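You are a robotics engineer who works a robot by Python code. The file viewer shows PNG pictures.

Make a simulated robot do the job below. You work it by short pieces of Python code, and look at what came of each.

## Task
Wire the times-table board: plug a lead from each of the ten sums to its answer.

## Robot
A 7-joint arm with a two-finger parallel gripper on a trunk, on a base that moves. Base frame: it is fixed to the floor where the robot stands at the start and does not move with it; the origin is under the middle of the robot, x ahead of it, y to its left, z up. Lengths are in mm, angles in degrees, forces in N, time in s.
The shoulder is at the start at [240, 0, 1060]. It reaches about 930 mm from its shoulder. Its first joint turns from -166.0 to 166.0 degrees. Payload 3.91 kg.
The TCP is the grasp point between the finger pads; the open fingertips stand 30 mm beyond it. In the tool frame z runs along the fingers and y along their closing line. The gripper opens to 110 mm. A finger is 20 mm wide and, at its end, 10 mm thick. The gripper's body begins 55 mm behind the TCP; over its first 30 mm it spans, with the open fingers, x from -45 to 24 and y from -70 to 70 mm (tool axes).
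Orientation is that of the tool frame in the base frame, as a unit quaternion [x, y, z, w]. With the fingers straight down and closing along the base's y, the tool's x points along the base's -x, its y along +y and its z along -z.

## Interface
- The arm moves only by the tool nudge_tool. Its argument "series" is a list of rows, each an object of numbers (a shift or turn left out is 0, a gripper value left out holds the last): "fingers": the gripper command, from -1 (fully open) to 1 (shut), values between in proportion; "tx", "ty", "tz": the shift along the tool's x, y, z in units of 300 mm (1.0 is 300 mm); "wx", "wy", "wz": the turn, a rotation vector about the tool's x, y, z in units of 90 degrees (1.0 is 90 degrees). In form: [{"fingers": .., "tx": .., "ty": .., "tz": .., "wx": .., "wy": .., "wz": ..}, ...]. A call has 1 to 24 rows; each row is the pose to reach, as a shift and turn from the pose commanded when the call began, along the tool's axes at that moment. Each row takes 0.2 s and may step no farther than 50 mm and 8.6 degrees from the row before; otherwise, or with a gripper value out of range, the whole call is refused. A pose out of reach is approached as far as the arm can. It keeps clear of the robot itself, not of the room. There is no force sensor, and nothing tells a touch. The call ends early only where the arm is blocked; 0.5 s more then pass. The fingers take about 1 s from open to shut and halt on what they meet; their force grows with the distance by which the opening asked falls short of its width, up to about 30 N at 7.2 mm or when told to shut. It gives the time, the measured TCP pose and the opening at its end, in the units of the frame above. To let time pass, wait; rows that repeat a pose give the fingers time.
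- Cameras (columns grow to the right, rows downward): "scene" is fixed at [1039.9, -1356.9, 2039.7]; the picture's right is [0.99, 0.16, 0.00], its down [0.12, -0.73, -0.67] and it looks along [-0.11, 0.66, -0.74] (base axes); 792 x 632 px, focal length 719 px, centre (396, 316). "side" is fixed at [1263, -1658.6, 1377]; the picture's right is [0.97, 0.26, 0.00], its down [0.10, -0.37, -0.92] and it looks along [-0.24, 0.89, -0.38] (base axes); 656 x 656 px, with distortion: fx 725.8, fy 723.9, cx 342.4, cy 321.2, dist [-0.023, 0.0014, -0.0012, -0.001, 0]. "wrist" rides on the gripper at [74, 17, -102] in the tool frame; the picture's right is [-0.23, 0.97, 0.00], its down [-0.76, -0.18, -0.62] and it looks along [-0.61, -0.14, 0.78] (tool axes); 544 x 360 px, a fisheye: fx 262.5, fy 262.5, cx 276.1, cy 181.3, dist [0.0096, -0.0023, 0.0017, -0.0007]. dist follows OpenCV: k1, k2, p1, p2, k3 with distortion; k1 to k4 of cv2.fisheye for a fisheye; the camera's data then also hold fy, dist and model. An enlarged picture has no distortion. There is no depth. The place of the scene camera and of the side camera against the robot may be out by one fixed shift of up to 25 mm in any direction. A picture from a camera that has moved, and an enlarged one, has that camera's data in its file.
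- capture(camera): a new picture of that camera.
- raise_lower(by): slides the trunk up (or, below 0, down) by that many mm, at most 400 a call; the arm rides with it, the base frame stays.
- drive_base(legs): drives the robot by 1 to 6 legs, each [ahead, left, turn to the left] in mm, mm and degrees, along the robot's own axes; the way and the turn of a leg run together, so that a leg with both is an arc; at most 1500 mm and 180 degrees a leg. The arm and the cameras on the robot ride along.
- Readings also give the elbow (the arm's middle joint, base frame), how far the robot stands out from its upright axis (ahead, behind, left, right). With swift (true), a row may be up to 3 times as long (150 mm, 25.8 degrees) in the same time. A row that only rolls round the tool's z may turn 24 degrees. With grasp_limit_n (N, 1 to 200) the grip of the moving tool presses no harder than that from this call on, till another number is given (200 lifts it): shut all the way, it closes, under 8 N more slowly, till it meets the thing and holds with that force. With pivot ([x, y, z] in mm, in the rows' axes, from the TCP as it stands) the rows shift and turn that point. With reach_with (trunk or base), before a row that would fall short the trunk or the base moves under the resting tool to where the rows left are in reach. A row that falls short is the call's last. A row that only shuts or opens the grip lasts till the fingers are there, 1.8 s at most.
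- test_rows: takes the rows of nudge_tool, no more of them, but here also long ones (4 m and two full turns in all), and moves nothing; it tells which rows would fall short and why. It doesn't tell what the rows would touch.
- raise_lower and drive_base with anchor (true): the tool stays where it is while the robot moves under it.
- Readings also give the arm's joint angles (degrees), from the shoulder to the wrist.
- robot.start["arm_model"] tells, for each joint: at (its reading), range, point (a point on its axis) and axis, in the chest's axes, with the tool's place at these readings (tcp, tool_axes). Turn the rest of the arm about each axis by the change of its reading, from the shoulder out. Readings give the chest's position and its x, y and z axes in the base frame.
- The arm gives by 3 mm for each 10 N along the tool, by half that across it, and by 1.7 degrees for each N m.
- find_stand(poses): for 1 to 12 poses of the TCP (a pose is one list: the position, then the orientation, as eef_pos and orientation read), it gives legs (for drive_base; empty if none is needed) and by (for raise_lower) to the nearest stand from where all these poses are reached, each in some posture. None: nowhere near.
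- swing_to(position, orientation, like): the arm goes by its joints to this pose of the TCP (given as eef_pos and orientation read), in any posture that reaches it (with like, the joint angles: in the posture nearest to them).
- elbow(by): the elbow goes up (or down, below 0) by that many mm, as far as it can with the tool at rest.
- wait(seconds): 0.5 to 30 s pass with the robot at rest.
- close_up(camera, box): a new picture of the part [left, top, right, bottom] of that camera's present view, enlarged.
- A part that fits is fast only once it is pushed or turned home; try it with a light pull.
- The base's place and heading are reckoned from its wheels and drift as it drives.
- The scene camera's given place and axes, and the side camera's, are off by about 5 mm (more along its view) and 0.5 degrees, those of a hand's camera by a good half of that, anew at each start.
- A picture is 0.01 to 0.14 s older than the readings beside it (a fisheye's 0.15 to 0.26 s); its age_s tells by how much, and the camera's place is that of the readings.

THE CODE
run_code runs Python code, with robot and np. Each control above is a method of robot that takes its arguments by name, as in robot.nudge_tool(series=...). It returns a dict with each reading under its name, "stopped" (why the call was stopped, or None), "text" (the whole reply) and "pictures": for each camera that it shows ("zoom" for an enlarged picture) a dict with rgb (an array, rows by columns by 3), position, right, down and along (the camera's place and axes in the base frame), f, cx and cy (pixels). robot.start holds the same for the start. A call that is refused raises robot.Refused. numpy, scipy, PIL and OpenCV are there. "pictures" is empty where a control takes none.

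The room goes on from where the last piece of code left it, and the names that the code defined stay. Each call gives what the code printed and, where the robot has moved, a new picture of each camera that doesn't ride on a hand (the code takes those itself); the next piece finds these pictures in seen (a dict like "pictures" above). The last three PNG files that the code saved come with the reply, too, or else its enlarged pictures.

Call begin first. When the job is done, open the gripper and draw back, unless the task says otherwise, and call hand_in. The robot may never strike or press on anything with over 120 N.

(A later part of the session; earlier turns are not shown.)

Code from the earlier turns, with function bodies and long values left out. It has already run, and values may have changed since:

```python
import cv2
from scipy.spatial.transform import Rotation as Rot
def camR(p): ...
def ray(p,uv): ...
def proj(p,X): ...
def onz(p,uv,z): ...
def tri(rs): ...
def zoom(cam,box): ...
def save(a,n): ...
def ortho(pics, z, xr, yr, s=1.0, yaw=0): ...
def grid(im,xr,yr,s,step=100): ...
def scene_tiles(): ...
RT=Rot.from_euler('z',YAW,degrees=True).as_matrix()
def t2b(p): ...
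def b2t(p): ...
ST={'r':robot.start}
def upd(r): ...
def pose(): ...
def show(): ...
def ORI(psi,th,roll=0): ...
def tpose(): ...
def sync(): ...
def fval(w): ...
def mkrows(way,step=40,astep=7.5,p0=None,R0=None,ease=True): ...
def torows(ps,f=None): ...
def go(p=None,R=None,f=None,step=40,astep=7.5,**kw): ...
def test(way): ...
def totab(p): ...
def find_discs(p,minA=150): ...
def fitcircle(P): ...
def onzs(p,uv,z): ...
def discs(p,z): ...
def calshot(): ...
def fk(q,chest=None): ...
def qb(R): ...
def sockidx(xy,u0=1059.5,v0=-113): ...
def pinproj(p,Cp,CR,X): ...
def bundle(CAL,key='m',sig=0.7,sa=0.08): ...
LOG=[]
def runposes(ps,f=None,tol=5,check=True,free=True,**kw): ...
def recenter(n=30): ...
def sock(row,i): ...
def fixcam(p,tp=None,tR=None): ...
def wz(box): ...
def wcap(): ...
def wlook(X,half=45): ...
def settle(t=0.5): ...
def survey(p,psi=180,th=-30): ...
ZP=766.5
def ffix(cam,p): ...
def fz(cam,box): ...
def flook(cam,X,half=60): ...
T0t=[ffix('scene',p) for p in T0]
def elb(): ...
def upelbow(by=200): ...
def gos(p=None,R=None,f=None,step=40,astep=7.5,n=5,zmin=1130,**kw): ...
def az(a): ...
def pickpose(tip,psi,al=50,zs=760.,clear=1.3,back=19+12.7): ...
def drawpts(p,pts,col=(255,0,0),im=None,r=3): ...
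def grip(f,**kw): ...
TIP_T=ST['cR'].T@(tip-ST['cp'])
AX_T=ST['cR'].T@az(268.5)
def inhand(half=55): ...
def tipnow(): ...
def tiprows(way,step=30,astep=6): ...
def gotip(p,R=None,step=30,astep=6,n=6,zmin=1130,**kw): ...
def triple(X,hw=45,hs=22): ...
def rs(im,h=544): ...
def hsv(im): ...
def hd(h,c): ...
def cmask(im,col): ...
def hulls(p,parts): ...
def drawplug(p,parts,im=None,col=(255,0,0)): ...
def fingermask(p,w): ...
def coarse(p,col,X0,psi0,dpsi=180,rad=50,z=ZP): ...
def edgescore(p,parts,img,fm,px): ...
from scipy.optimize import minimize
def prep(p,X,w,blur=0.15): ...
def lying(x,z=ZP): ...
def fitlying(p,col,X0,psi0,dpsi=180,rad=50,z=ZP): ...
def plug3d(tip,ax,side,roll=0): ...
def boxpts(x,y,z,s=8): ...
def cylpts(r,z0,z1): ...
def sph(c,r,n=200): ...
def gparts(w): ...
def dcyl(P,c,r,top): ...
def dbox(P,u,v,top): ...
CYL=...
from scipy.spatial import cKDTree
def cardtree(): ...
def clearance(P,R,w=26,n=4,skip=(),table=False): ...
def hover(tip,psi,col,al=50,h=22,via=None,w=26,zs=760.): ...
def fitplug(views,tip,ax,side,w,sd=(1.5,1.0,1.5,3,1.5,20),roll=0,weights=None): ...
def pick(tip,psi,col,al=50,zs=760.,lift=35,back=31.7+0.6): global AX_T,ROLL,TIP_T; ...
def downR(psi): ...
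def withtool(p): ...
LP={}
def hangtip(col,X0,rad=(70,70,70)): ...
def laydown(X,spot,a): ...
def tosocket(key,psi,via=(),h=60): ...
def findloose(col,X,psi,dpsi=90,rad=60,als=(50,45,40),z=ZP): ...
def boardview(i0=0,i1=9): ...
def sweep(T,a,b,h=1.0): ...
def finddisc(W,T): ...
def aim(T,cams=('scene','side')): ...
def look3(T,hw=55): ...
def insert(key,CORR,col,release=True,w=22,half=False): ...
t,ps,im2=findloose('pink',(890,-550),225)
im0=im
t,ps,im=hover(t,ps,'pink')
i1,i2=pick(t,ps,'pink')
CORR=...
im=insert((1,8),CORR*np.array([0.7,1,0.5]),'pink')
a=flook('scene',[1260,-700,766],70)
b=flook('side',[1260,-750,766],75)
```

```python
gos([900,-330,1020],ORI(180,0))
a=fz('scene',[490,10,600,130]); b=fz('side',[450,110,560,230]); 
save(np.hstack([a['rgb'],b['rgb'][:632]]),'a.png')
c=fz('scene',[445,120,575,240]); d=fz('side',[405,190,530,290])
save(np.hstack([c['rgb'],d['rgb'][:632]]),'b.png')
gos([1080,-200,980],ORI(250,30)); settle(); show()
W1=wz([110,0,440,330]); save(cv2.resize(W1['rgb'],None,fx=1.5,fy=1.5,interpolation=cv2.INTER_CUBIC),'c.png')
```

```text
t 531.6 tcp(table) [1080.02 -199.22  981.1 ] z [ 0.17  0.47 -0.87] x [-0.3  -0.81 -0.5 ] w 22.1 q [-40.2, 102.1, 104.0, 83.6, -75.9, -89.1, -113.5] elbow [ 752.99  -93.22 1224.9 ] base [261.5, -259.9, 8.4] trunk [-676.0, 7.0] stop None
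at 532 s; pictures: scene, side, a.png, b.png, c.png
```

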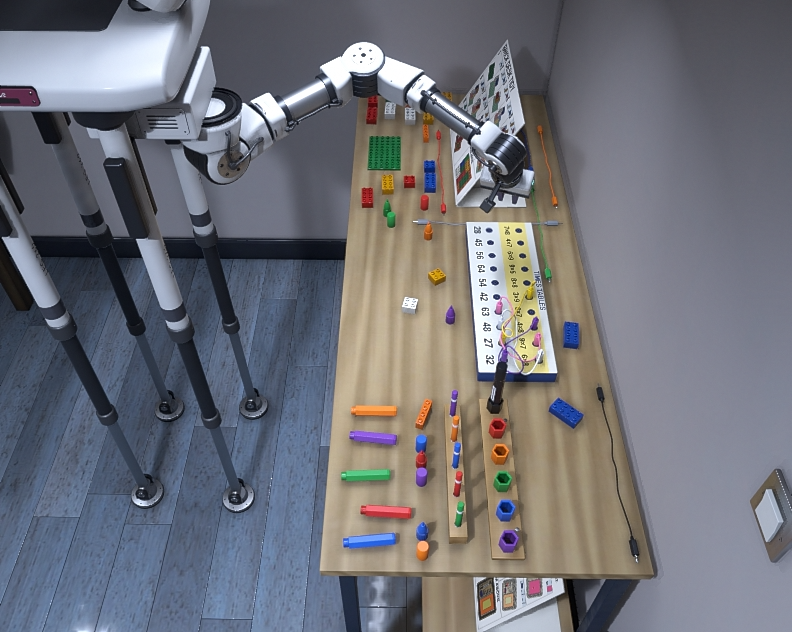

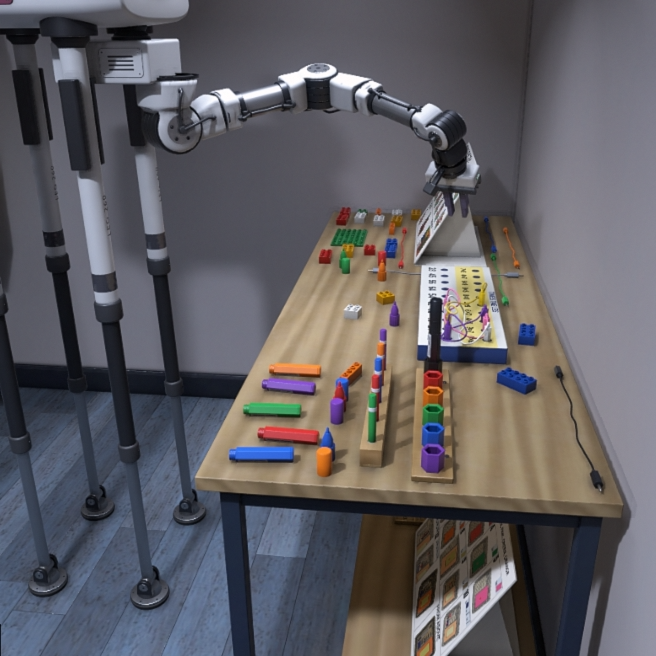

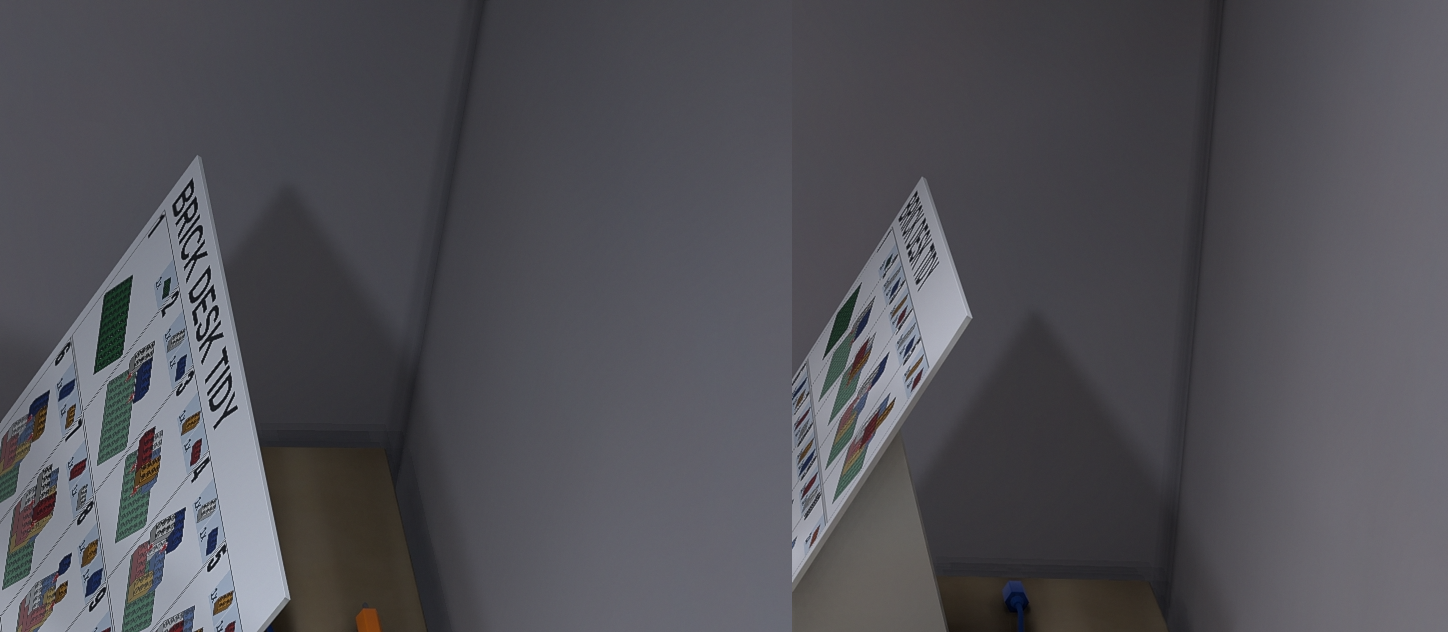

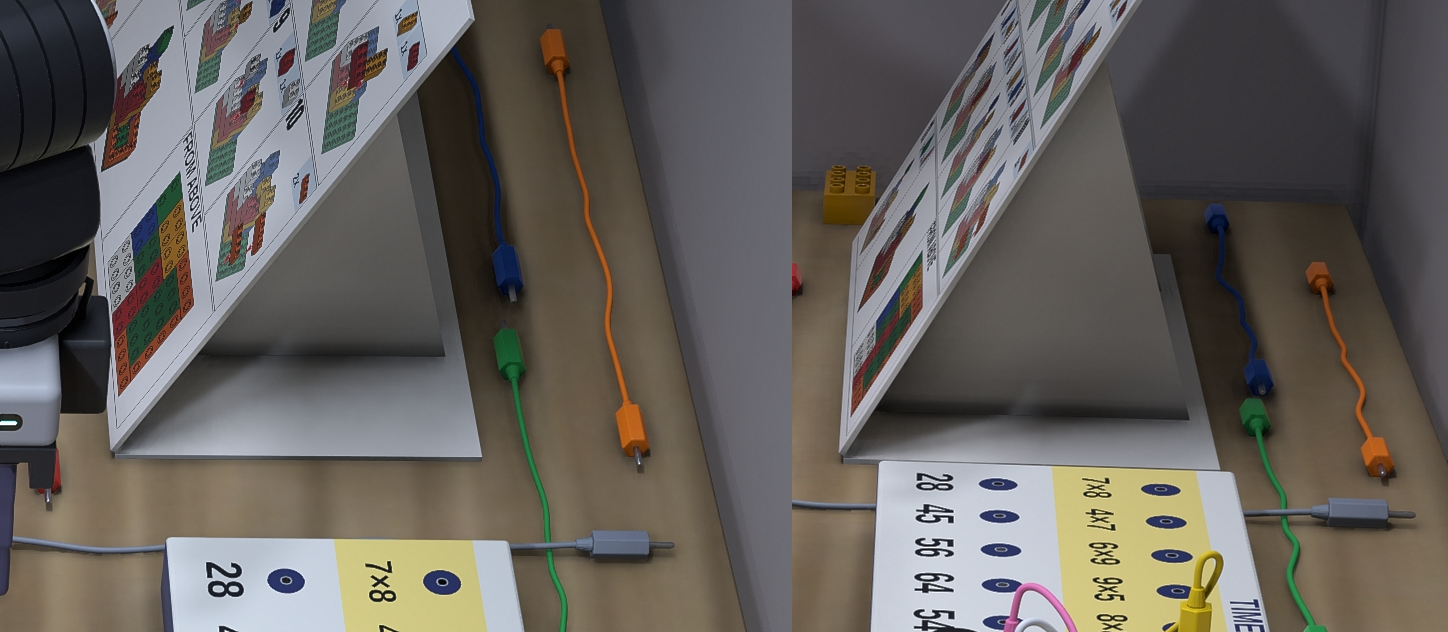

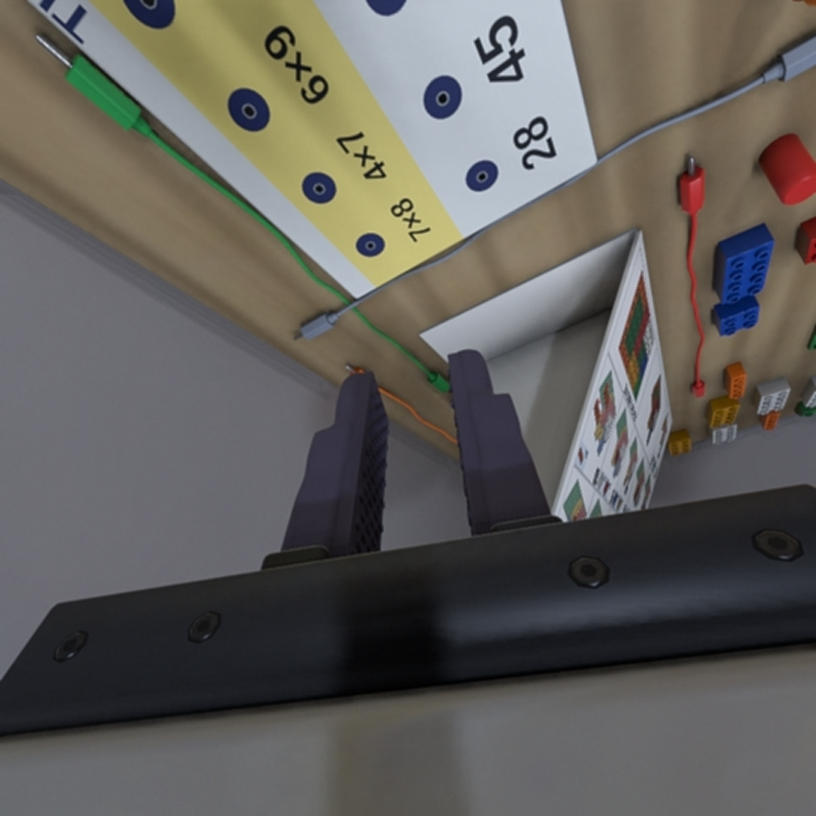

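```python
print('card top near',tri([ray(a,(289,599)),ray(b,(971-792,317))]))
print('card top far',tri([ray(a,(199,156)),ray(b,(923-792,178))]))
print('card foot front',tri([ray(c,(113,453)),ray(d,(841-792,455)),ray(W1,(638/1.5,230/1.5))]))
print('base rear corner',onz(c,(481,457),763),onz(W1,(420/1.5,333/1.5),763))
print('wedge foot',tri([ray(c,(445,355)),ray(d,(1188-792,419))]), onz(c,(445,355),763))
for uv in [(1108-792,68),(1159-792,290)]:
    o,dd=ray(d,uv); print('wedge edge',o+dd*(100-o[1])/dd[1])
o,dd=ray(c,(398,115)); print('wedge edge',o+dd*(100-o[1])/dd[1])
print('table corner',onz(a,(386,449),760),onz(b,(1149-792,582),760))
def pl(p,uvs):
    o=p['position']; ds=[ray(p,uv)[1] for uv in uvs]; return o,[d[0]/d[1] for d in ds]
o1,k1=pl(a,[(486,0),(436,270),(402,450)]); o2,k2=pl(b,[(1222-792,0),(1196-792,300),(1172-792,580)]); print(o1,k1,o2,k2)
for v in (590,600,620,650): print(v,o1[0]+np.mean(k1)*(v-o1[1]),o2[0]+np.mean(k2)*(v-o2[1]))
print('table edge',onz(W1,(0,180/1.5),760),onz(W1,(330/1.5,381/1.5),760),onz(c,(740,620),760))
for name,col,X,psi in [('greyF','grey',[1236,-53,ZP],0),('greyN','grey',[895,-51,ZP],180),('greenR','green',[1200,-244,ZP],270),('greenL','green',[1200,100,ZP],90),('blueR','blue',[1207,173,ZP],270),('orangeR','orange',[1256,38,ZP],270),('redR','red',[951,4,ZP],270),('blackL','black',[1265,-606,ZP],90)]:
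    X=np.array(X,float); p=[q for q in T0t if np.all(proj(q,X)[0]>30) and np.all(proj(q,X)[0]<[760,600])]
    t,ps,im=fitlying(p[0] if p else flook('scene',X,66),col,X,psi,15,12); LP[name]=(t,ps)
```

```text
card top near (array([1136.13,   16.93, 1025.15]), [0.24052627246489594, 0.2405262724651585])
card top far (array([1133.95,  440.12, 1024.82]), [0.515732903259433, 0.5157329032598501])
card foot front (array([985.43,  17.81, 764.73]), [0.16093506567454316, 0.22561418344354522, 0.2713966544107615])
base rear corner [1175.99   19.12  763.  ] [1174.69   16.96  763.  ]
wedge foot (array([1165.93,  103.12,  763.18]), [0.2567443957477449, 0.2567443957477459]) [1166.25  103.44  763.  ]
wedge edge [1112.61  100.    949.15]
wedge edge [1145.82  100.    833.54]
wedge edge [1122.55  100.    915.68]
table corner [1295.12  588.81  760.  ] [1294.55  585.44  760.  ]
[  833.09 -1513.35  2022.2 ] [np.float64(0.2258613903636108), np.float64(0.22520953112739248), np.float64(0.22453630966710825)] [ 1006.75 -1844.99  1366.65] [np.float64(0.12371987731354547), np.float64(0.12387575389274727), np.float64(0.12409591654864238)]
590 1306.7713079478515 1308.4343858868983
600 1309.0233320517118 1309.6733577127482
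620 1313.5273802594327 1312.1513013644476
650 1320.2834525710139 1315.868216841997
table edge [1294.08 -252.65  760.  ] [1291.93   26.87  760.  ] [1291.42 -101.78  760.  ]
grey coarse 0.76 [1265.26  -50.52  766.5 ] 3.0 fine 44.1 [1264.63  -53.04  766.5 ] -0.4
grey coarse 0.68 [865.36 -45.04 766.5 ] 174.0 fine 40.0 [865.01 -46.5  766.5 ] 178.0
green coarse 0.85 [1200.5 -273.3  766.5] 270.0 fine 56.9 [1200.56 -272.3   766.5 ] 269.9
green coarse 0.79 [1199.   129.3  766.5] 90.0 fine 41.6 [1199.06  128.72  766.5 ] 90.4
blue coarse 0.82 [1207.   143.2  766.5] 270.0 fine 50.8 [1206.99  145.25  766.5 ] 270.1
orange coarse 0.84 [1256.     8.7  766.5] 270.0 fine 52.5 [1255.47    9.41  766.5 ] 269.3
red coarse 0.84 [949.5 -24.8 766.5] 270.0 fine 57.8 [950.25 -23.59 766.5 ] 270.7
black coarse 0.83 [1264.  -578.2  766.5] 90.0 fine 34.9 [1264.45 -578.78  766.5 ] 90.3
at 532 s; pictures: none, as the robot has not moved
```

```python
WALL=1306
def cardtree():
    t=np.linspace(0,1,70); P=[]
    for v in np.arange(17,441,5):
        P+=[(984+152*s,v,765+260*s) for s in t]+[(985+191*s,v,763) for s in t]
        if 102<=v<=357: P+=[(1166-62*s,v,763+215*s) for s in t]
    for s in t:
        z=763+215*s; P+=[(u,103,z) for u in np.arange(984+152*(z-765)/260,1166-62*s,5)]
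    return cKDTree(np.array(P))
CT=cardtree()
OT=np.zeros(3)
def t2b(p): return RT@(np.array(p,float)-OT)
def b2t(p): return RT.T@np.array(p,float)+OT
def tpose():
    p,R=pose(); return b2t(p),RT.T@R
def armpts():
    return fk(ST['r']['joint angles'])[2]+OT
def armclear():
    p=armpts(); S_,E_,W_=p[1],b2t(ST['r']['elbow']),p[5]
    Q=np.vstack([np.linspace(S_,E_,20),np.linspace(E_,W_,20)])
    return dict(card=round(float(CT.query(Q)[0].min()-58)),pen=round(float(dcyl(Q,*CYL['pen']).min()-58)),low=round(float(Q[:,2].min()-58)))
def show():
    r=ST['r']; p,R=tpose()
    print('t',r['time_s'],'tcp',np.round(p,1),'w',r['width'],'q',[round(x) for x in r['joint angles']],'elbow',np.round(elb()),'shoulder',np.round(armpts()[1]),armclear(),r['stopped'] or '')
xrB=(1007,1052); yrB=(-570,-88)
def hp(im):
    g=np.log(im.astype(np.float32).mean(2)+8); return cv2.GaussianBlur(g,(0,0),1.5)-cv2.GaussianBlur(g,(0,0),10)
REF=hp(ortho(T0t,796,(990,1070),(-590,-70),0.5))
def locate(apply=True):
    global RT,OT
    settle(); W=wz([96,0,456,360]); W=dict(W); fm=fingermask(W,ST['r']['width']+2); fm=cv2.dilate(fm.astype(np.uint8),np.ones((9,9),np.uint8))
    O=ortho([W],796,(960,1100),(-620,-40),0.5); M=ortho([dict(W,rgb=np.dstack([255*(1-fm)]*3).astype(np.uint8))],796,(960,1100),(-620,-40),0.5)[...,0]>250
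    M=cv2.erode(M.astype(np.uint8),np.ones((15,15),np.uint8)).astype(np.float32); H=hp(O)
    U,V=np.meshgrid(np.arange(1016,1046,0.5),np.arange(-525,-100,0.5),indexing='ij')
    ref=cv2.remap(REF,((-70-V)/0.5).astype(np.float32),((1070-U)/0.5).astype(np.float32),cv2.INTER_LINEAR); c=np.array([1030,-320.])
    def sc(x):
        a=np.radians(x[2]); u=c[0]+x[0]+np.cos(a)*(U-c[0])-np.sin(a)*(V-c[1]); v=c[1]+x[1]+np.sin(a)*(U-c[0])+np.cos(a)*(V-c[1])
        mx,my=((-40-v)/0.5).astype(np.float32),((1100-u)/0.5).astype(np.float32)
        h=cv2.remap(H,mx,my,cv2.INTER_LINEAR); m=cv2.remap(M,mx,my,cv2.INTER_LINEAR)
        return -(h*ref*m).sum()/np.sqrt((h*h*m).sum()*(ref*ref*m).sum()+1e-9)
    x=min(([i,j,k] for i in np.arange(-12,13,2.) for j in np.arange(-12,13,2.) for k in (-1,0,1.)),key=sc)
    s=minimize(sc,x,method='Nelder-Mead',options=dict(initial_simplex=np.array(x)+np.vstack([np.zeros(3),np.diag([1,1,0.4])]),xatol=0.01,fatol=1e-5)); x=s.x
    print('board seen off by',x,'ncc %.2f'%-s.fun)
    if apply and -s.fun>0.7:
        Q=Rot.from_euler('z',-x[2],degrees=True).as_matrix(); c3=np.r_[c,0]; d=np.r_[x[:2],0]
        f=lambda p:Q@(p-c3-d)+c3
        ST['cp']=f(ST['cp']); ST['cR']=Q@ST['cR']; OT=f(OT); RT=RT@Q.T; LOG.clear()
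    return O
recenter(20)
gos([985,-310,960],ORI(180,-3)); O=locate(False); save(O,'a.png')
gos([985,-280,990],ORI(183,0)); O=locate(False); show()
```

```text
recenter 20 [0.55 0.22 0.39] [0.04 0.04 0.01] sd [0.94 0.61 0.73] [0.13 0.16 0.12]
board seen off by [-0.79 -0.42 -0.08] ncc 0.97
board seen off by [0.51 0.54 0.22] ncc 0.98
t 536.8 tcp [ 985.6 -280.8  989.8] w 22.1 q [-51, 97, 91, 98, -96, -88, -50] elbow [ 713.  -39. 1203.] shoulder [ 461. -295. 1165.] {'card': 307, 'pen': 386, 'low': 1107}
at 537 s; pictures: scene, side, a.png
```

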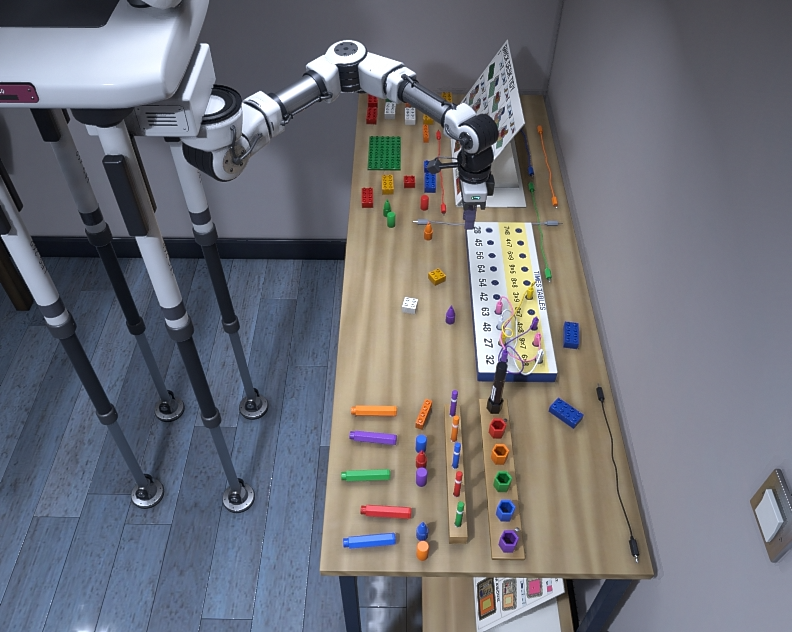

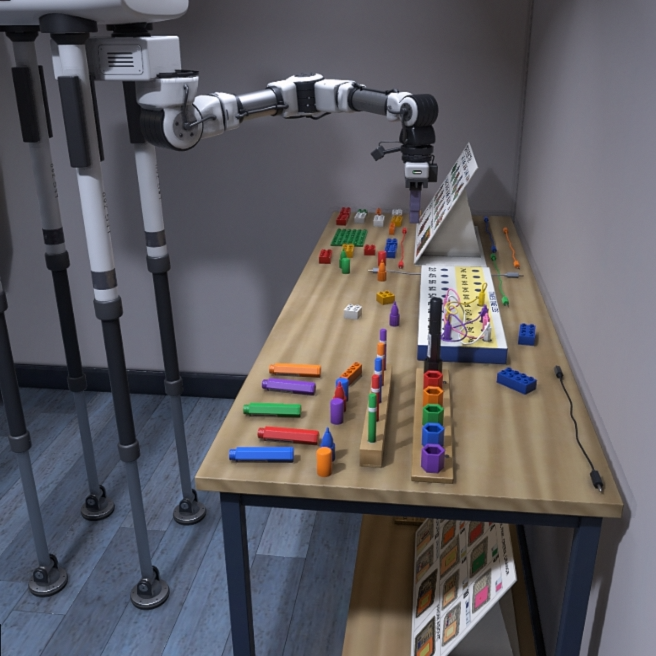

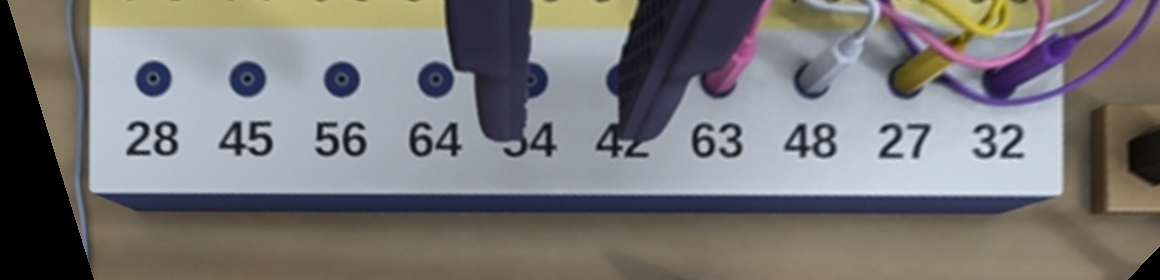

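```python
def segd(a,b,c):
    a,b,c=[np.array(x[:2],float) for x in (a,b,c)]; t=np.clip((c-a)@(b-a)/((b-a)@(b-a)),0,1); return np.linalg.norm(a+(b-a)*t-c)
for i in range(6):
    res=[]
    for a_ in range(130,245,7):
        for dist in (200,):
            tip=sock(0,i)+az(a_)*(dist+50); P,R=pickpose(tip,a_,45)
            cl=clearance(P,R,26,1)[0]
            cb=min(segd(sock(0,i),tip,CYL[k][0])-11 for k in ('purplecone','orangecone','greencap','redcap'))
            br=min(segd(tip,tip-az(a_)*60,CYL[k][0])-22 for k in ('whitebrick','yellowbrick'))
            res.append((a_,round(cl[0]),round(cb),round(br),tuple(np.round(tip[:2]).astype(int).tolist())))
    print(i,[r for r in res if r[1]>8 and r[2]>25 and r[3]>20])
for name,psis in (('greyF',(0,10,20,30)),('greenR',(270,280,290)),('orangeR',(45,55,65)),('blackL',(45,55,65))):
    t,ps=LP[name]
    for psi in psis:
        mis=(psi-ps+180)%360-180
        g=t-az(ps)*(32.3 if abs(mis)<90 else 26)
        for al in (40,45,50):
            P,R=pickpose(g+az(psi)*32.3,psi,al); print(name,psi,al,clearance(P,R,22+14*abs(np.sin(np.radians(mis))),3), np.round(P-R[:,2]*205))
```

```text
0 []
1 [(200, 12, 95, 34, (826, -249))]
2 [(179, 17, 89, 57, (811, -206)), (186, 12, 108, 41, (812, -236)), (193, 12, 124, 29, (817, -266)), (200, 12, 127, 22, (826, -296))]
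3 [(151, 15, 45, 82, (842, -136)), (158, 19, 70, 67, (829, -164)), (165, 12, 94, 52, (819, -193)), (172, 12, 116, 40, (813, -223)), (179, 12, 130, 33, (811, -253)), (186, 12, 116, 32, (812, -283)), (193, 10, 100, 37, (817, -314))]
4 [(137, 10, 28, 68, (878, -134)), (144, 12, 58, 52, (859, -157)), (151, 12, 87, 39, (842, -183)), (158, 12, 114, 29, (829, -211)), (165, 12, 107, 27, (819, -240)), (172, 12, 96, 32, (813, -270)), (179, 12, 83, 42, (811, -300))]
5 [(130, 11, 42, 39, (900, -160)), (137, 10, 68, 21, (878, -181)), (158, 10, 72, 21, (829, -258)), (165, 14, 61, 39, (819, -287)), (228, 14, 40, 126, (893, -537))]
greyF 0 40 [(6.7, 'wrist', 'card'), (10.7, 'box', 'board'), (21.4, 'body', 'board')] [1090.  -53.  948.]
greyF 0 45 [(5.8, 'wrist', 'card'), (7.2, 'box', 'board'), (15.5, 'body', 'board')] [1074.  -53.  935.]
greyF 0 50 [(7.0, 'wrist', 'card'), (7.2, 'box', 'board'), (9.2, 'body', 'board')] [1059.  -53.  920.]
greyF 10 40 [(7.9, 'box', 'board'), (21.4, 'body', 'board'), (27.0, 'fing', 'board')] [1092.  -78.  948.]
greyF 10 45 [(0.7, 'box', 'board'), (15.5, 'body', 'board'), (20.9, 'fing', 'board')] [1076.  -80.  935.]
greyF 10 50 [(0.0, 'box', 'board'), (9.2, 'body', 'board'), (14.8, 'fing', 'board')] [1062.  -83.  920.]
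greyF 20 40 [(7.9, 'box', 'board'), (21.5, 'body', 'board'), (29.3, 'fing', 'board')] [1098. -102.  948.]
greyF 20 45 [(0.7, 'box', 'board'), (15.5, 'body', 'board'), (23.3, 'fing', 'board')] [1083. -107.  935.]
greyF 20 50 [(0.0, 'box', 'board'), (9.2, 'body', 'board'), (17.1, 'fing', 'board')] [1070. -112.  920.]
greyF 30 40 [(7.9, 'box', 'board'), (21.7, 'body', 'board'), (31.1, 'fing', 'board')] [1109. -124.  948.]
greyF 30 45 [(0.7, 'box', 'board'), (15.5, 'body', 'board'), (25.4, 'fing', 'board')] [1095. -132.  935.]
greyF 30 50 [(0.0, 'box', 'board'), (9.2, 'body', 'board'), (19.9, 'fing', 'board')] [1083. -139.  920.]
greenR 270 40 [(0.6, 'fing', 'board'), (9.2, 'box', 'board'), (21.4, 'body', 'board')] [1201.  -97.  948.]
greenR 270 45 [(0.6, 'fing', 'board'), (4.7, 'box', 'board'), (15.5, 'body', 'board')] [1201.  -82.  935.]
greenR 270 50 [(0.6, 'fing', 'board'), (4.6, 'box', 'board'), (9.2, 'body', 'board')] [1201.  -67.  920.]
greenR 280 40 [(0.0, 'fing', 'board'), (7.9, 'box', 'board'), (21.4, 'body', 'board')] [1176.  -99.  948.]
greenR 280 45 [(0.0, 'fing', 'board'), (0.7, 'box', 'board'), (15.5, 'body', 'board')] [1173.  -84.  935.]
greenR 280 50 [(0.0, 'box', 'board'), (0.0, 'fing', 'board'), (9.2, 'body', 'board')] [1171.  -70.  920.]
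greenR 290 40 [(0.0, 'fing', 'board'), (7.9, 'box', 'board'), (21.4, 'body', 'board')] [1152. -106.  948.]
greenR 290 45 [(0.0, 'fing', 'board'), (0.7, 'box', 'board'), (15.5, 'body', 'board')] [1146.  -91.  935.]
greenR 290 50 [(0.0, 'box', 'board'), (0.0, 'fing', 'board'), (9.2, 'body', 'board')] [1141.  -77.  920.]
orangeR 45 40 [(20.5, 'body', 'wall'), (20.7, 'fing', 'wall'), (26.6, 'cam', 'wall')] [1155.  -66.  948.]
orangeR 45 45 [(21.5, 'fing', 'wall'), (25.8, 'body', 'wall'), (36.6, 'cam', 'wall')] [1144.  -77.  935.]
orangeR 45 50 [(22.4, 'fing', 'wall'), (29.1, 'box', 'table'), (30.4, 'box', 'board')] [1133.  -87.  920.]
orangeR 55 40 [(8.9, 'body', 'wall'), (20.7, 'fing', 'wall'), (22.0, 'cam', 'wall')] [1174.  -82.  948.]
orangeR 55 45 [(13.2, 'body', 'wall'), (21.3, 'fing', 'wall'), (30.1, 'cam', 'wall')] [1165.  -94.  935.]
orangeR 55 50 [(17.4, 'body', 'wall'), (22.1, 'fing', 'wall'), (29.1, 'box', 'table')] [1157. -106.  920.]
orangeR 65 40 [(-1.4, 'body', 'wall'), (17.6, 'cam', 'wall'), (21.9, 'fing', 'wall')] [1195.  -94.  948.]
orangeR 65 45 [(1.8, 'body', 'wall'), (22.4, 'fing', 'wall'), (23.6, 'cam', 'wall')] [1189. -108.  935.]
orangeR 65 50 [(4.8, 'body', 'wall'), (22.9, 'fing', 'wall'), (29.1, 'box', 'table')] [1183. -121.  920.]
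blackL 45 40 [(11.7, 'body', 'wall'), (11.8, 'fing', 'wall'), (17.8, 'cam', 'wall')] [1164. -712.  948.]
blackL 45 45 [(11.7, 'box', 'bluebrick2'), (12.6, 'fing', 'wall'), (17.0, 'body', 'wall')] [1153. -723.  935.]
blackL 45 50 [(4.1, 'box', 'bluebrick2'), (13.5, 'fing', 'wall'), (20.2, 'body', 'bluebrick2')] [1142. -733.  920.]
blackL 55 40 [(0.1, 'body', 'wall'), (11.8, 'fing', 'wall'), (13.2, 'cam', 'wall')] [1183. -728.  948.]
blackL 55 45 [(4.4, 'body', 'wall'), (11.7, 'box', 'bluebrick2'), (12.4, 'fing', 'wall')] [1174. -741.  935.]
blackL 55 50 [(4.1, 'box', 'bluebrick2'), (8.5, 'body', 'wall'), (13.2, 'fing', 'wall')] [1165. -753.  920.]
blackL 65 40 [(-10.2, 'body', 'wall'), (8.8, 'cam', 'wall'), (12.9, 'fing', 'wall')] [1204. -740.  948.]
blackL 65 45 [(-7.0, 'body', 'wall'), (11.7, 'box', 'bluebrick2'), (13.4, 'fing', 'wall')] [1198. -755.  935.]
blackL 65 50 [(-4.0, 'body', 'wall'), (4.1, 'box', 'bluebrick2'), (14.0, 'fing', 'wall')] [1191. -768.  920.]
at 537 s; pictures: none, as the robot has not moved
```

```python
def guard(ps,margin=4,w=None):
    w=max(ST['r']['width'],(1-ST['f'])*55) if w is None else w
    c0=clearance(ST['cp'],ST['cR'],w,1)[0][0]
    for p,R in ps:
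        c=clearance(p,R,w,1)[0]
        if c[0]<min(margin,c0-0.05): raise RuntimeError('guard %s at %s'%(c,p))
def _run(ps,f,n,zmin,**kw):
    if f is not None: ST['f']=f
    if kw.get('free',True): guard(ps)
    for i in range(0,len(ps),n):
        runposes(ps[i:i+n],f,**kw)
        if elb()[2]<zmin-1165+armpts()[1][2]: upelbow()
        c=armclear()
        if c['card']<12 or c['pen']<12: show(); raise RuntimeError('arm near %s'%c)
def gos(p=None,R=None,f=None,step=40,astep=7.5,n=4,zmin=1130,**kw): _run(mkrows([(ST['cp'] if p is None else p,R)],step,astep),f,n,zmin,**kw)
def gotip(p,R=None,step=30,astep=6,n=6,zmin=1130,**kw): _run(tiprows([(p,R)],step,astep),None,n,zmin,**kw)
def skewtip(t,ps,psi,d=29.5):
    """where the pin tip ends when the pads have turned the plug to psi"""
    return t-az(ps)*d+az(psi)*d
def hover2(t,ps,psi,col,al=45,h=22,w=30,via=(),zs=760.,hi=90):
    P,R=pickpose(skewtip(t,ps,psi),psi,al,zs,back=32.3); print('clear',clearance(P,R,w))
    for p,r in via: gos(p,r,f=fval(w))
    gos(P+[0,0,hi],R,f=fval(w)); gos(P+[0,0,h],R,step=25); settle()
    A=wlook(t-az(ps)*25,58); t,ps,im=fitlying(A,col,t-az(ps)*28,ps,15,15,zs+6.5); show()
    return t,ps,im
t,ps=LP['greyF']
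t,ps,im=hover2(t,ps,16,'grey',al=40,w=27,via=[([1050,-220,960],ORI(110,-5)),([1140,-170,930],ORI(50,-22))],hi=70)
save(np.hstack([im,rs(flook('side',t+[-80,0,70],70)['rgb'])]),'a.png')
```

```text
clear [(7.9, 'box', 'board'), (21.4, 'body', 'board'), (27.7, 'fing', 'board'), (43.9, 'box', 'table')]
grey coarse 0.81 [1266.9   -51.56  766.5 ] 2.612717552968631 fine 57.8 [1265.53  -52.92  766.5 ] -0.1
t 548.6 tcp [1220.9  -57.5  812.1] w 26.9 q [-32, 92, 141, 45, -104, -21, 142] elbow [ 779. -121. 1144.] shoulder [ 461. -296. 1162.] {'card': 52, 'pen': 477, 'low': 913}
at 549 s; pictures: scene, side, a.png
```

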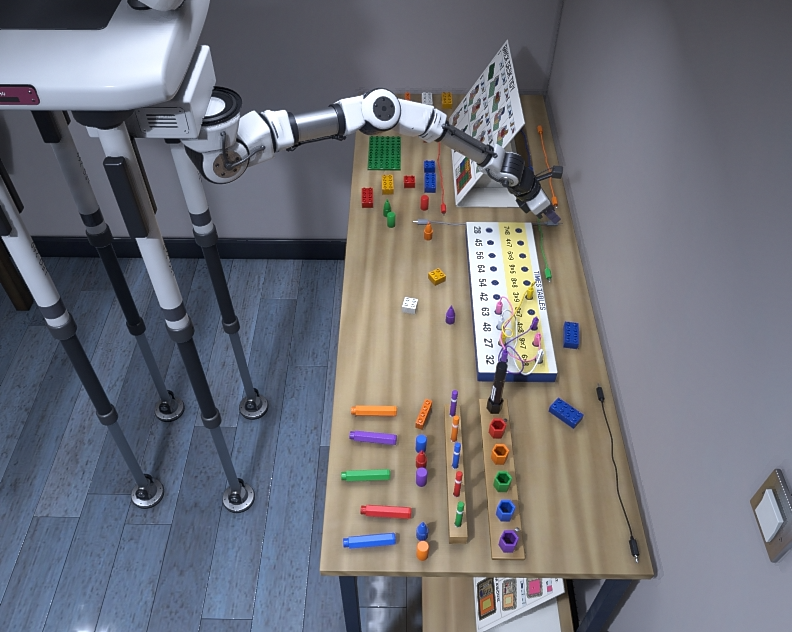

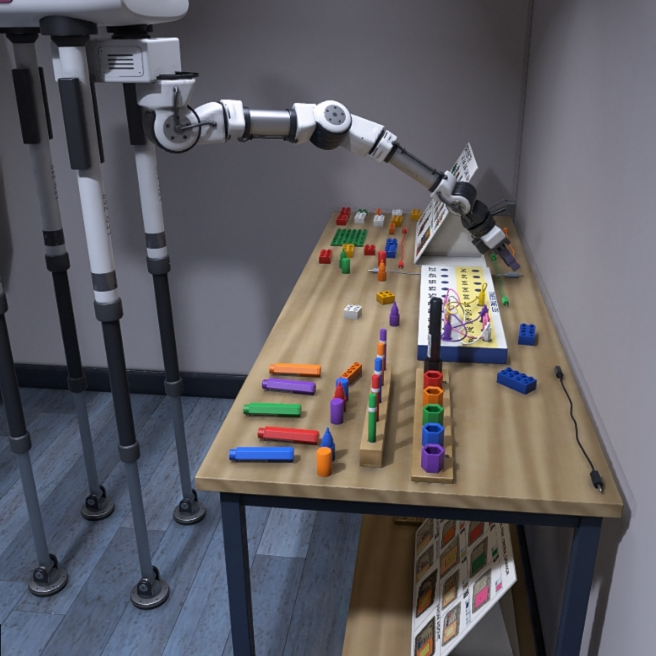

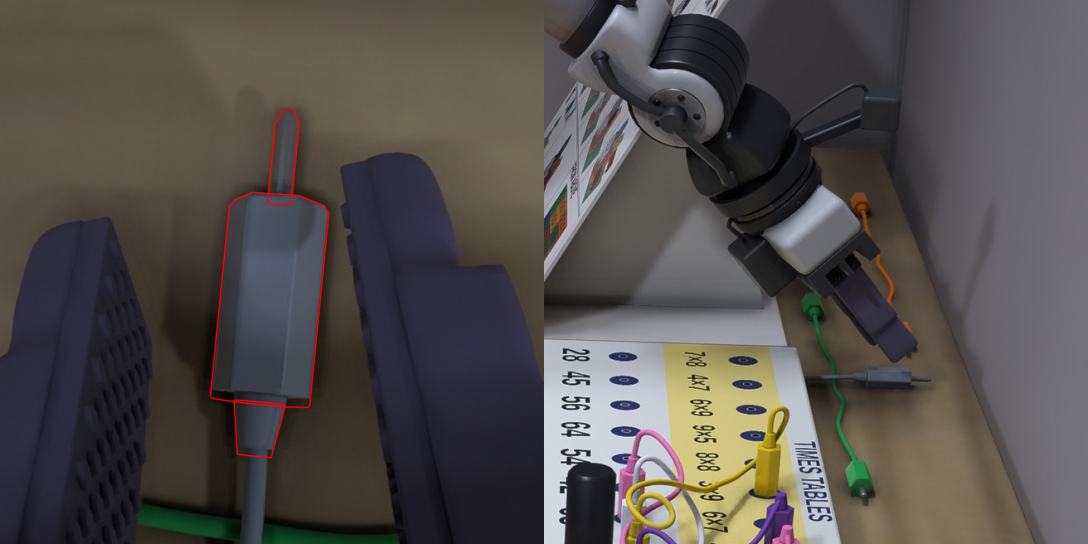

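```python
def pick2(t,ps,psi,col,al=45,zs=760.,lift=30,clear=1.3):
    global TIP_T,AX_T,ROLL
    P,R=pickpose(skewtip(t,ps,psi),psi,al,zs,clear=clear,back=32.3)
    go(P+[0,0,5],R,step=8); go(P,R,step=5,free=False); settle(); e=tpose()[0]-ST['cp']
    A=wlook(t-az(ps)*25,58); t2,ps2,im=fitlying(A,col,t-az(ps)*28,ps,12,10,zs+6.5)
    print('down e',e,'plug moved',t2-t,round(ps2-ps,1))
    if np.linalg.norm(t2-t)>3.5: save(im,'a.png'); raise RuntimeError('plug moved')
    print('w',grip(1.0)); settle()
    TIP_T=R.T@(skewtip(t2,ps2,psi)-P); TIP_T[1]=0; AX_T=R.T@az(psi)
    go(P+[0,0,lift],R,step=12); settle()
    B=inhand(58); best=None
    t,a,ROLL,ims=fitplug([B],tipnow(),R@AX_T,R[:,1],ST['r']['width'],sd=(4,1,0.7,2,2,20))
    TIP_T=R.T@(t-ST['cp']); AX_T=R.T@a; print('held',TIP_T,AX_T,'w',ST['r']['width'])
    return im,ims[0]
def checkway(way,w=13):
    p0,R0=tipnow(),ST['cR']
    for p,R in way:
        ps=mkrows([(p,R)],20,6,p0=p0,R0=R0); print(np.round(p),min(clearance(q-r@TIP_T,r,w,1)[0] for q,r in ps),'rear',np.round(np.array(p)-R@AX_T*51)); p0,R0=np.array(p,float),R
    print(test([(np.array(p)-R@TIP_T,R) for p,R in way]))
i1,i2=pick2(t,ps,16,'grey',al=40); save(np.hstack([i1,i2]),'a.png')
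way=[([1210,-70,860],ORI(25,-35)),([1110,-75,950],ORI(30,-25)),([1030,-45,1010],ORI(35,-20)),([985,-20,1075],ORI(40,-15)),([985,-20,1150],ORI(40,-15))]
checkway(way)
```

```text
grey coarse 0.70 [1266.79  -51.94  766.5 ] 2.93407030480763 fine 42.2 [1266.66  -53.66  766.5 ] -0.2
down e [-1.45  0.71  0.29] plug moved [ 1.13 -0.74  0.  ] -0.2
w 12.9
  fit [-2.33  0.26 -0.08  1.52  0.16  3.16] score 26.4
held [17.55  0.34 45.19] [0.78 0.   0.62] w 12.9
[1210  -70  860] (47.1, 'fing', 'board') rear [1164.  -91.  863.]
[1110  -75  950] (46.7, 'body', 'card') rear [1067. -100.  962.]
[1030  -45 1010] (82.8, 'fing', 'card') rear [ 990.  -73. 1026.]
[ 985  -20 1075] (129.6, 'fing', 'card') rear [ 949.  -50. 1095.]
[ 985  -20 1150] (179.1, 'fing', 'card') rear [ 949.  -50. 1170.]
every row is in reach
at 554 s; pictures: scene, side, a.png
```

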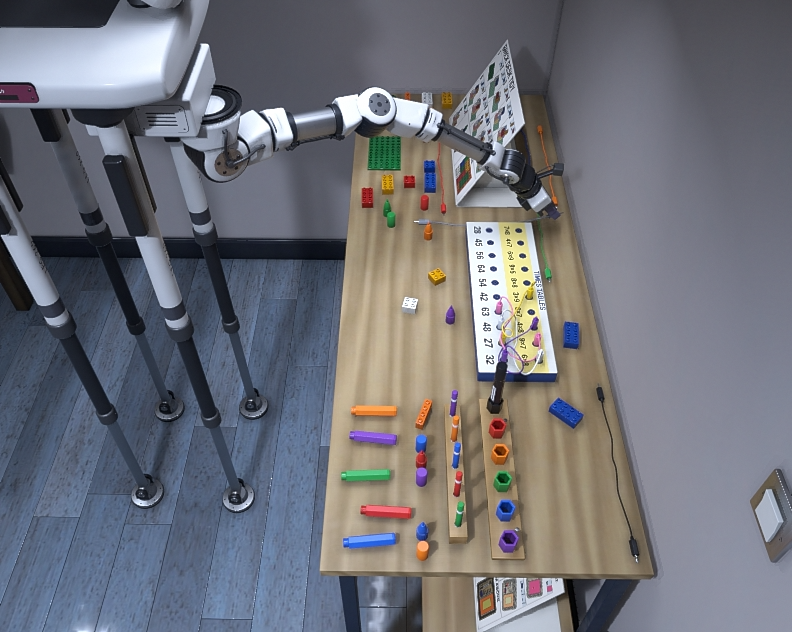

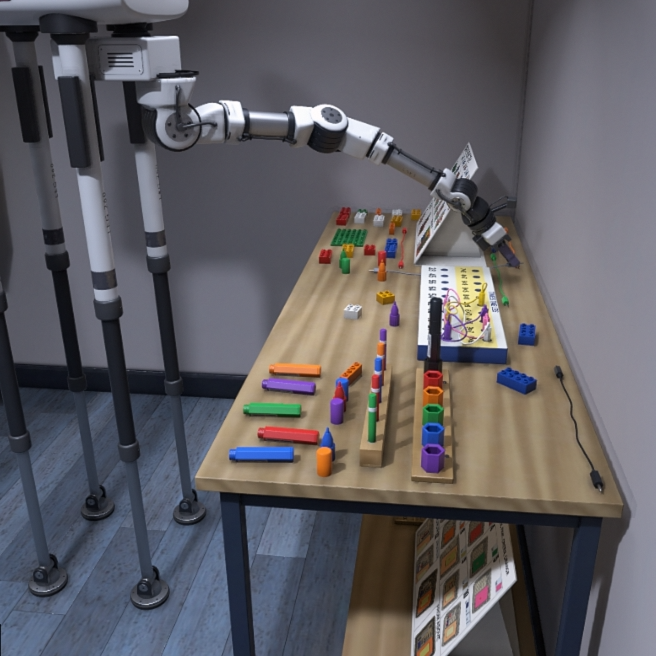

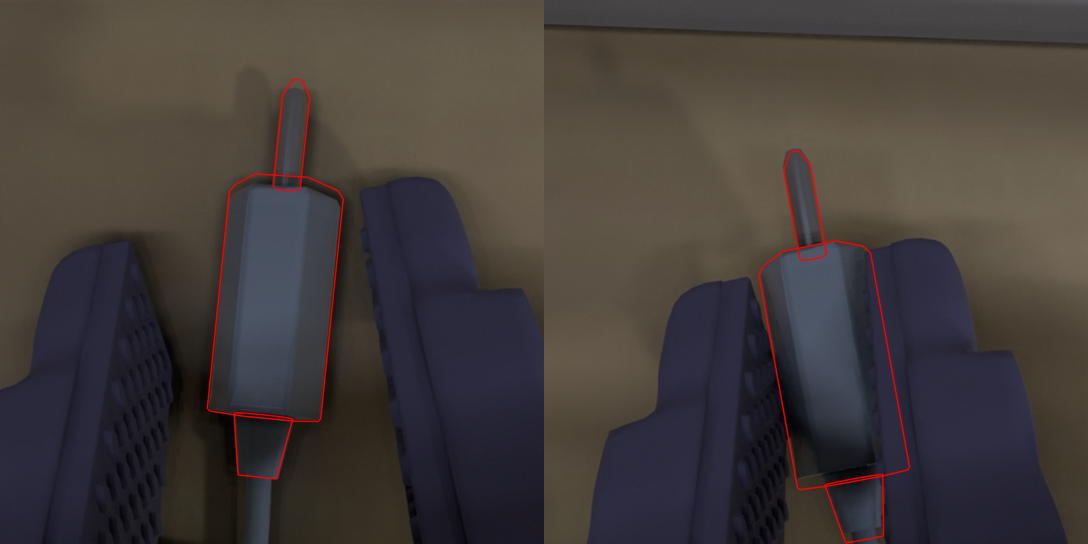

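```python
for p,R in way: gotip(p,R,step=15)
settle(1.5); show()
X,im=hangtip('grey',tipnow()-az(40)*55+[0,0,-300]); save(im,'a.png')
```

```text
t 565.9 tcp [ 963.1  -39.  1188.2] w 11.3 q [-74, 111, 77, 90, -98, -95, 122] elbow [ 585.   14. 1297.] shoulder [ 461. -296. 1163.] {'card': 372, 'pen': 640, 'low': 1105} 
hang [917.87 -70.35 835.  ] score 1.50 offset [ -67.13  -50.35 -315.  ]
at 566 s; pictures: scene, side, a.png
```

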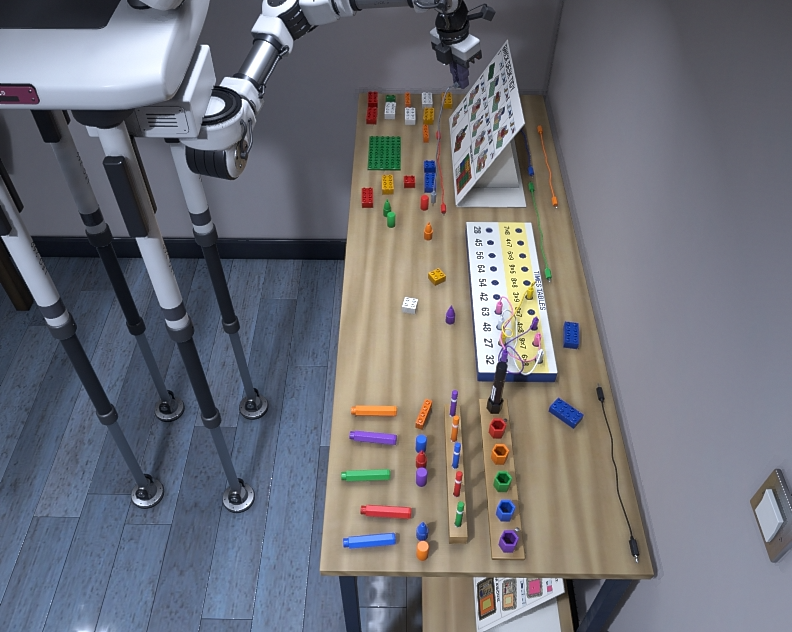

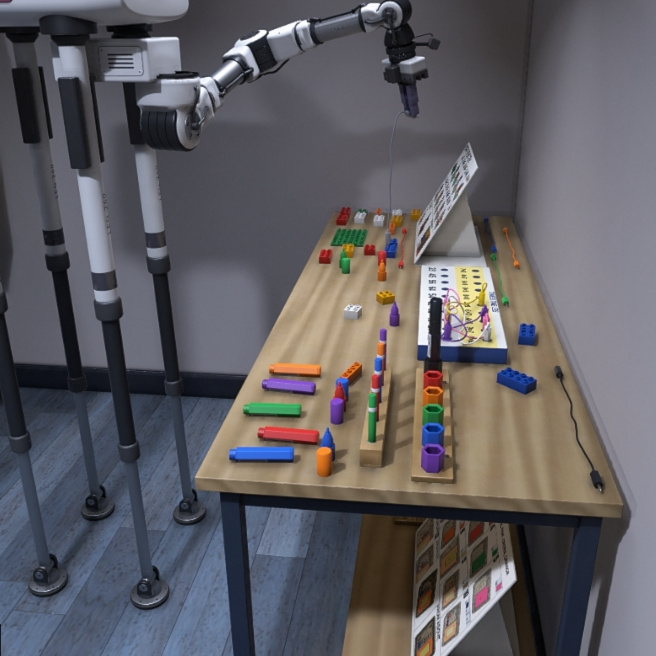

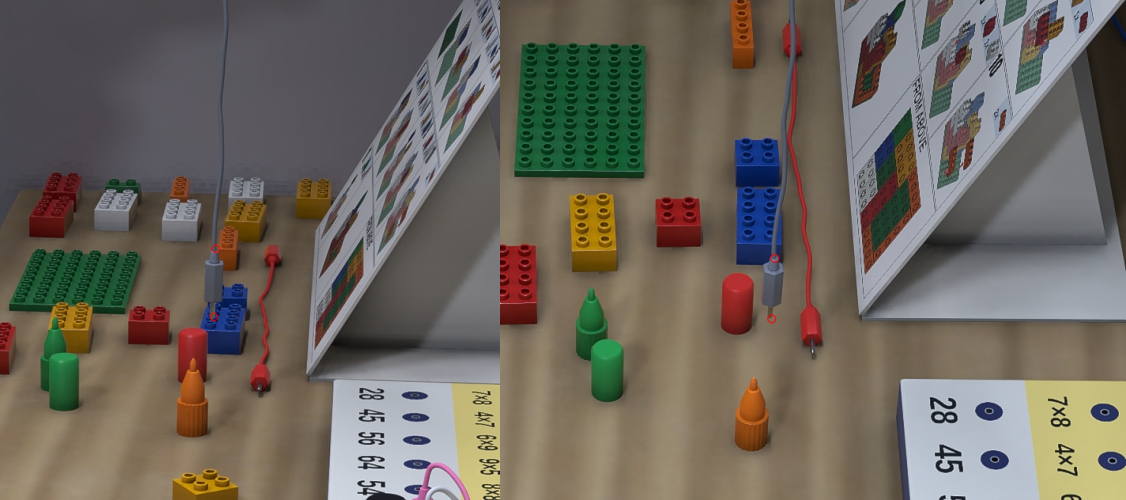

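```python
gotip([990,-100,1165],ORI(70,0),step=15); gotip([920,-190,1130],ORI(135,15),step=15,astep=4); settle(2); show()
X,im=hangtip('grey',tipnow()-az(135)*58+[0,0,-288],rad=(35,35,35))
def refit(cams=('scene','side'),rolls=None):
    global TIP_T,AX_T,ROLL
    settle(); w=ST['r']['width']; c=tipnow()-ST['cR']@AX_T*22
    views=[inhand(58)]+[withtool(flook(k,c,66 if k=='scene' else 55)) for k in cams]
    t,a,ROLL,ims=fitplug(views,tipnow(),ST['cR']@AX_T,ST['cR'][:,1],w,roll=30 if w<12 else ROLL,sd=(3,0.7,3,5,1.5,10))
    TIP_T=ST['cR'].T@(t-ST['cp']); AX_T=ST['cR'].T@a; print('held',TIP_T,AX_T,w)
    out=[ims[0]]
    for p,im in zip(views[1:],ims[1:]):
        k=proj(p,c)[0].astype(int); k=np.clip(k,136,[im.shape[1]-136,im.shape[0]-136]); out.append(cv2.resize(im[k[1]-136:k[1]+136,k[0]-110:k[0]+110],None,fx=2,fy=2,interpolation=cv2.INTER_CUBIC))
    return np.hstack(out)
save(im,'a.png'); save(refit(),'b.png')
```

```text
t 575.2 tcp [ 923.4 -194.  1177.7] w 11.2 q [-74, 107, 70, 104, -114, -89, 9] elbow [ 587.   18. 1280.] shoulder [ 460. -295. 1161.] {'card': 407, 'pen': 614, 'low': 1103} 
hang [ 961.01 -236.01  839.5 ] score 1.44 offset [  41.01  -46.01 -290.5 ]
  fit [ 0.59 -0.31  1.27  4.66 -0.29  2.86] score 60.2
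held [18.66 -0.12 44.59] [ 0.83 -0.    0.56] 11.2
at 576 s; pictures: scene, side, a.png, b.png
```

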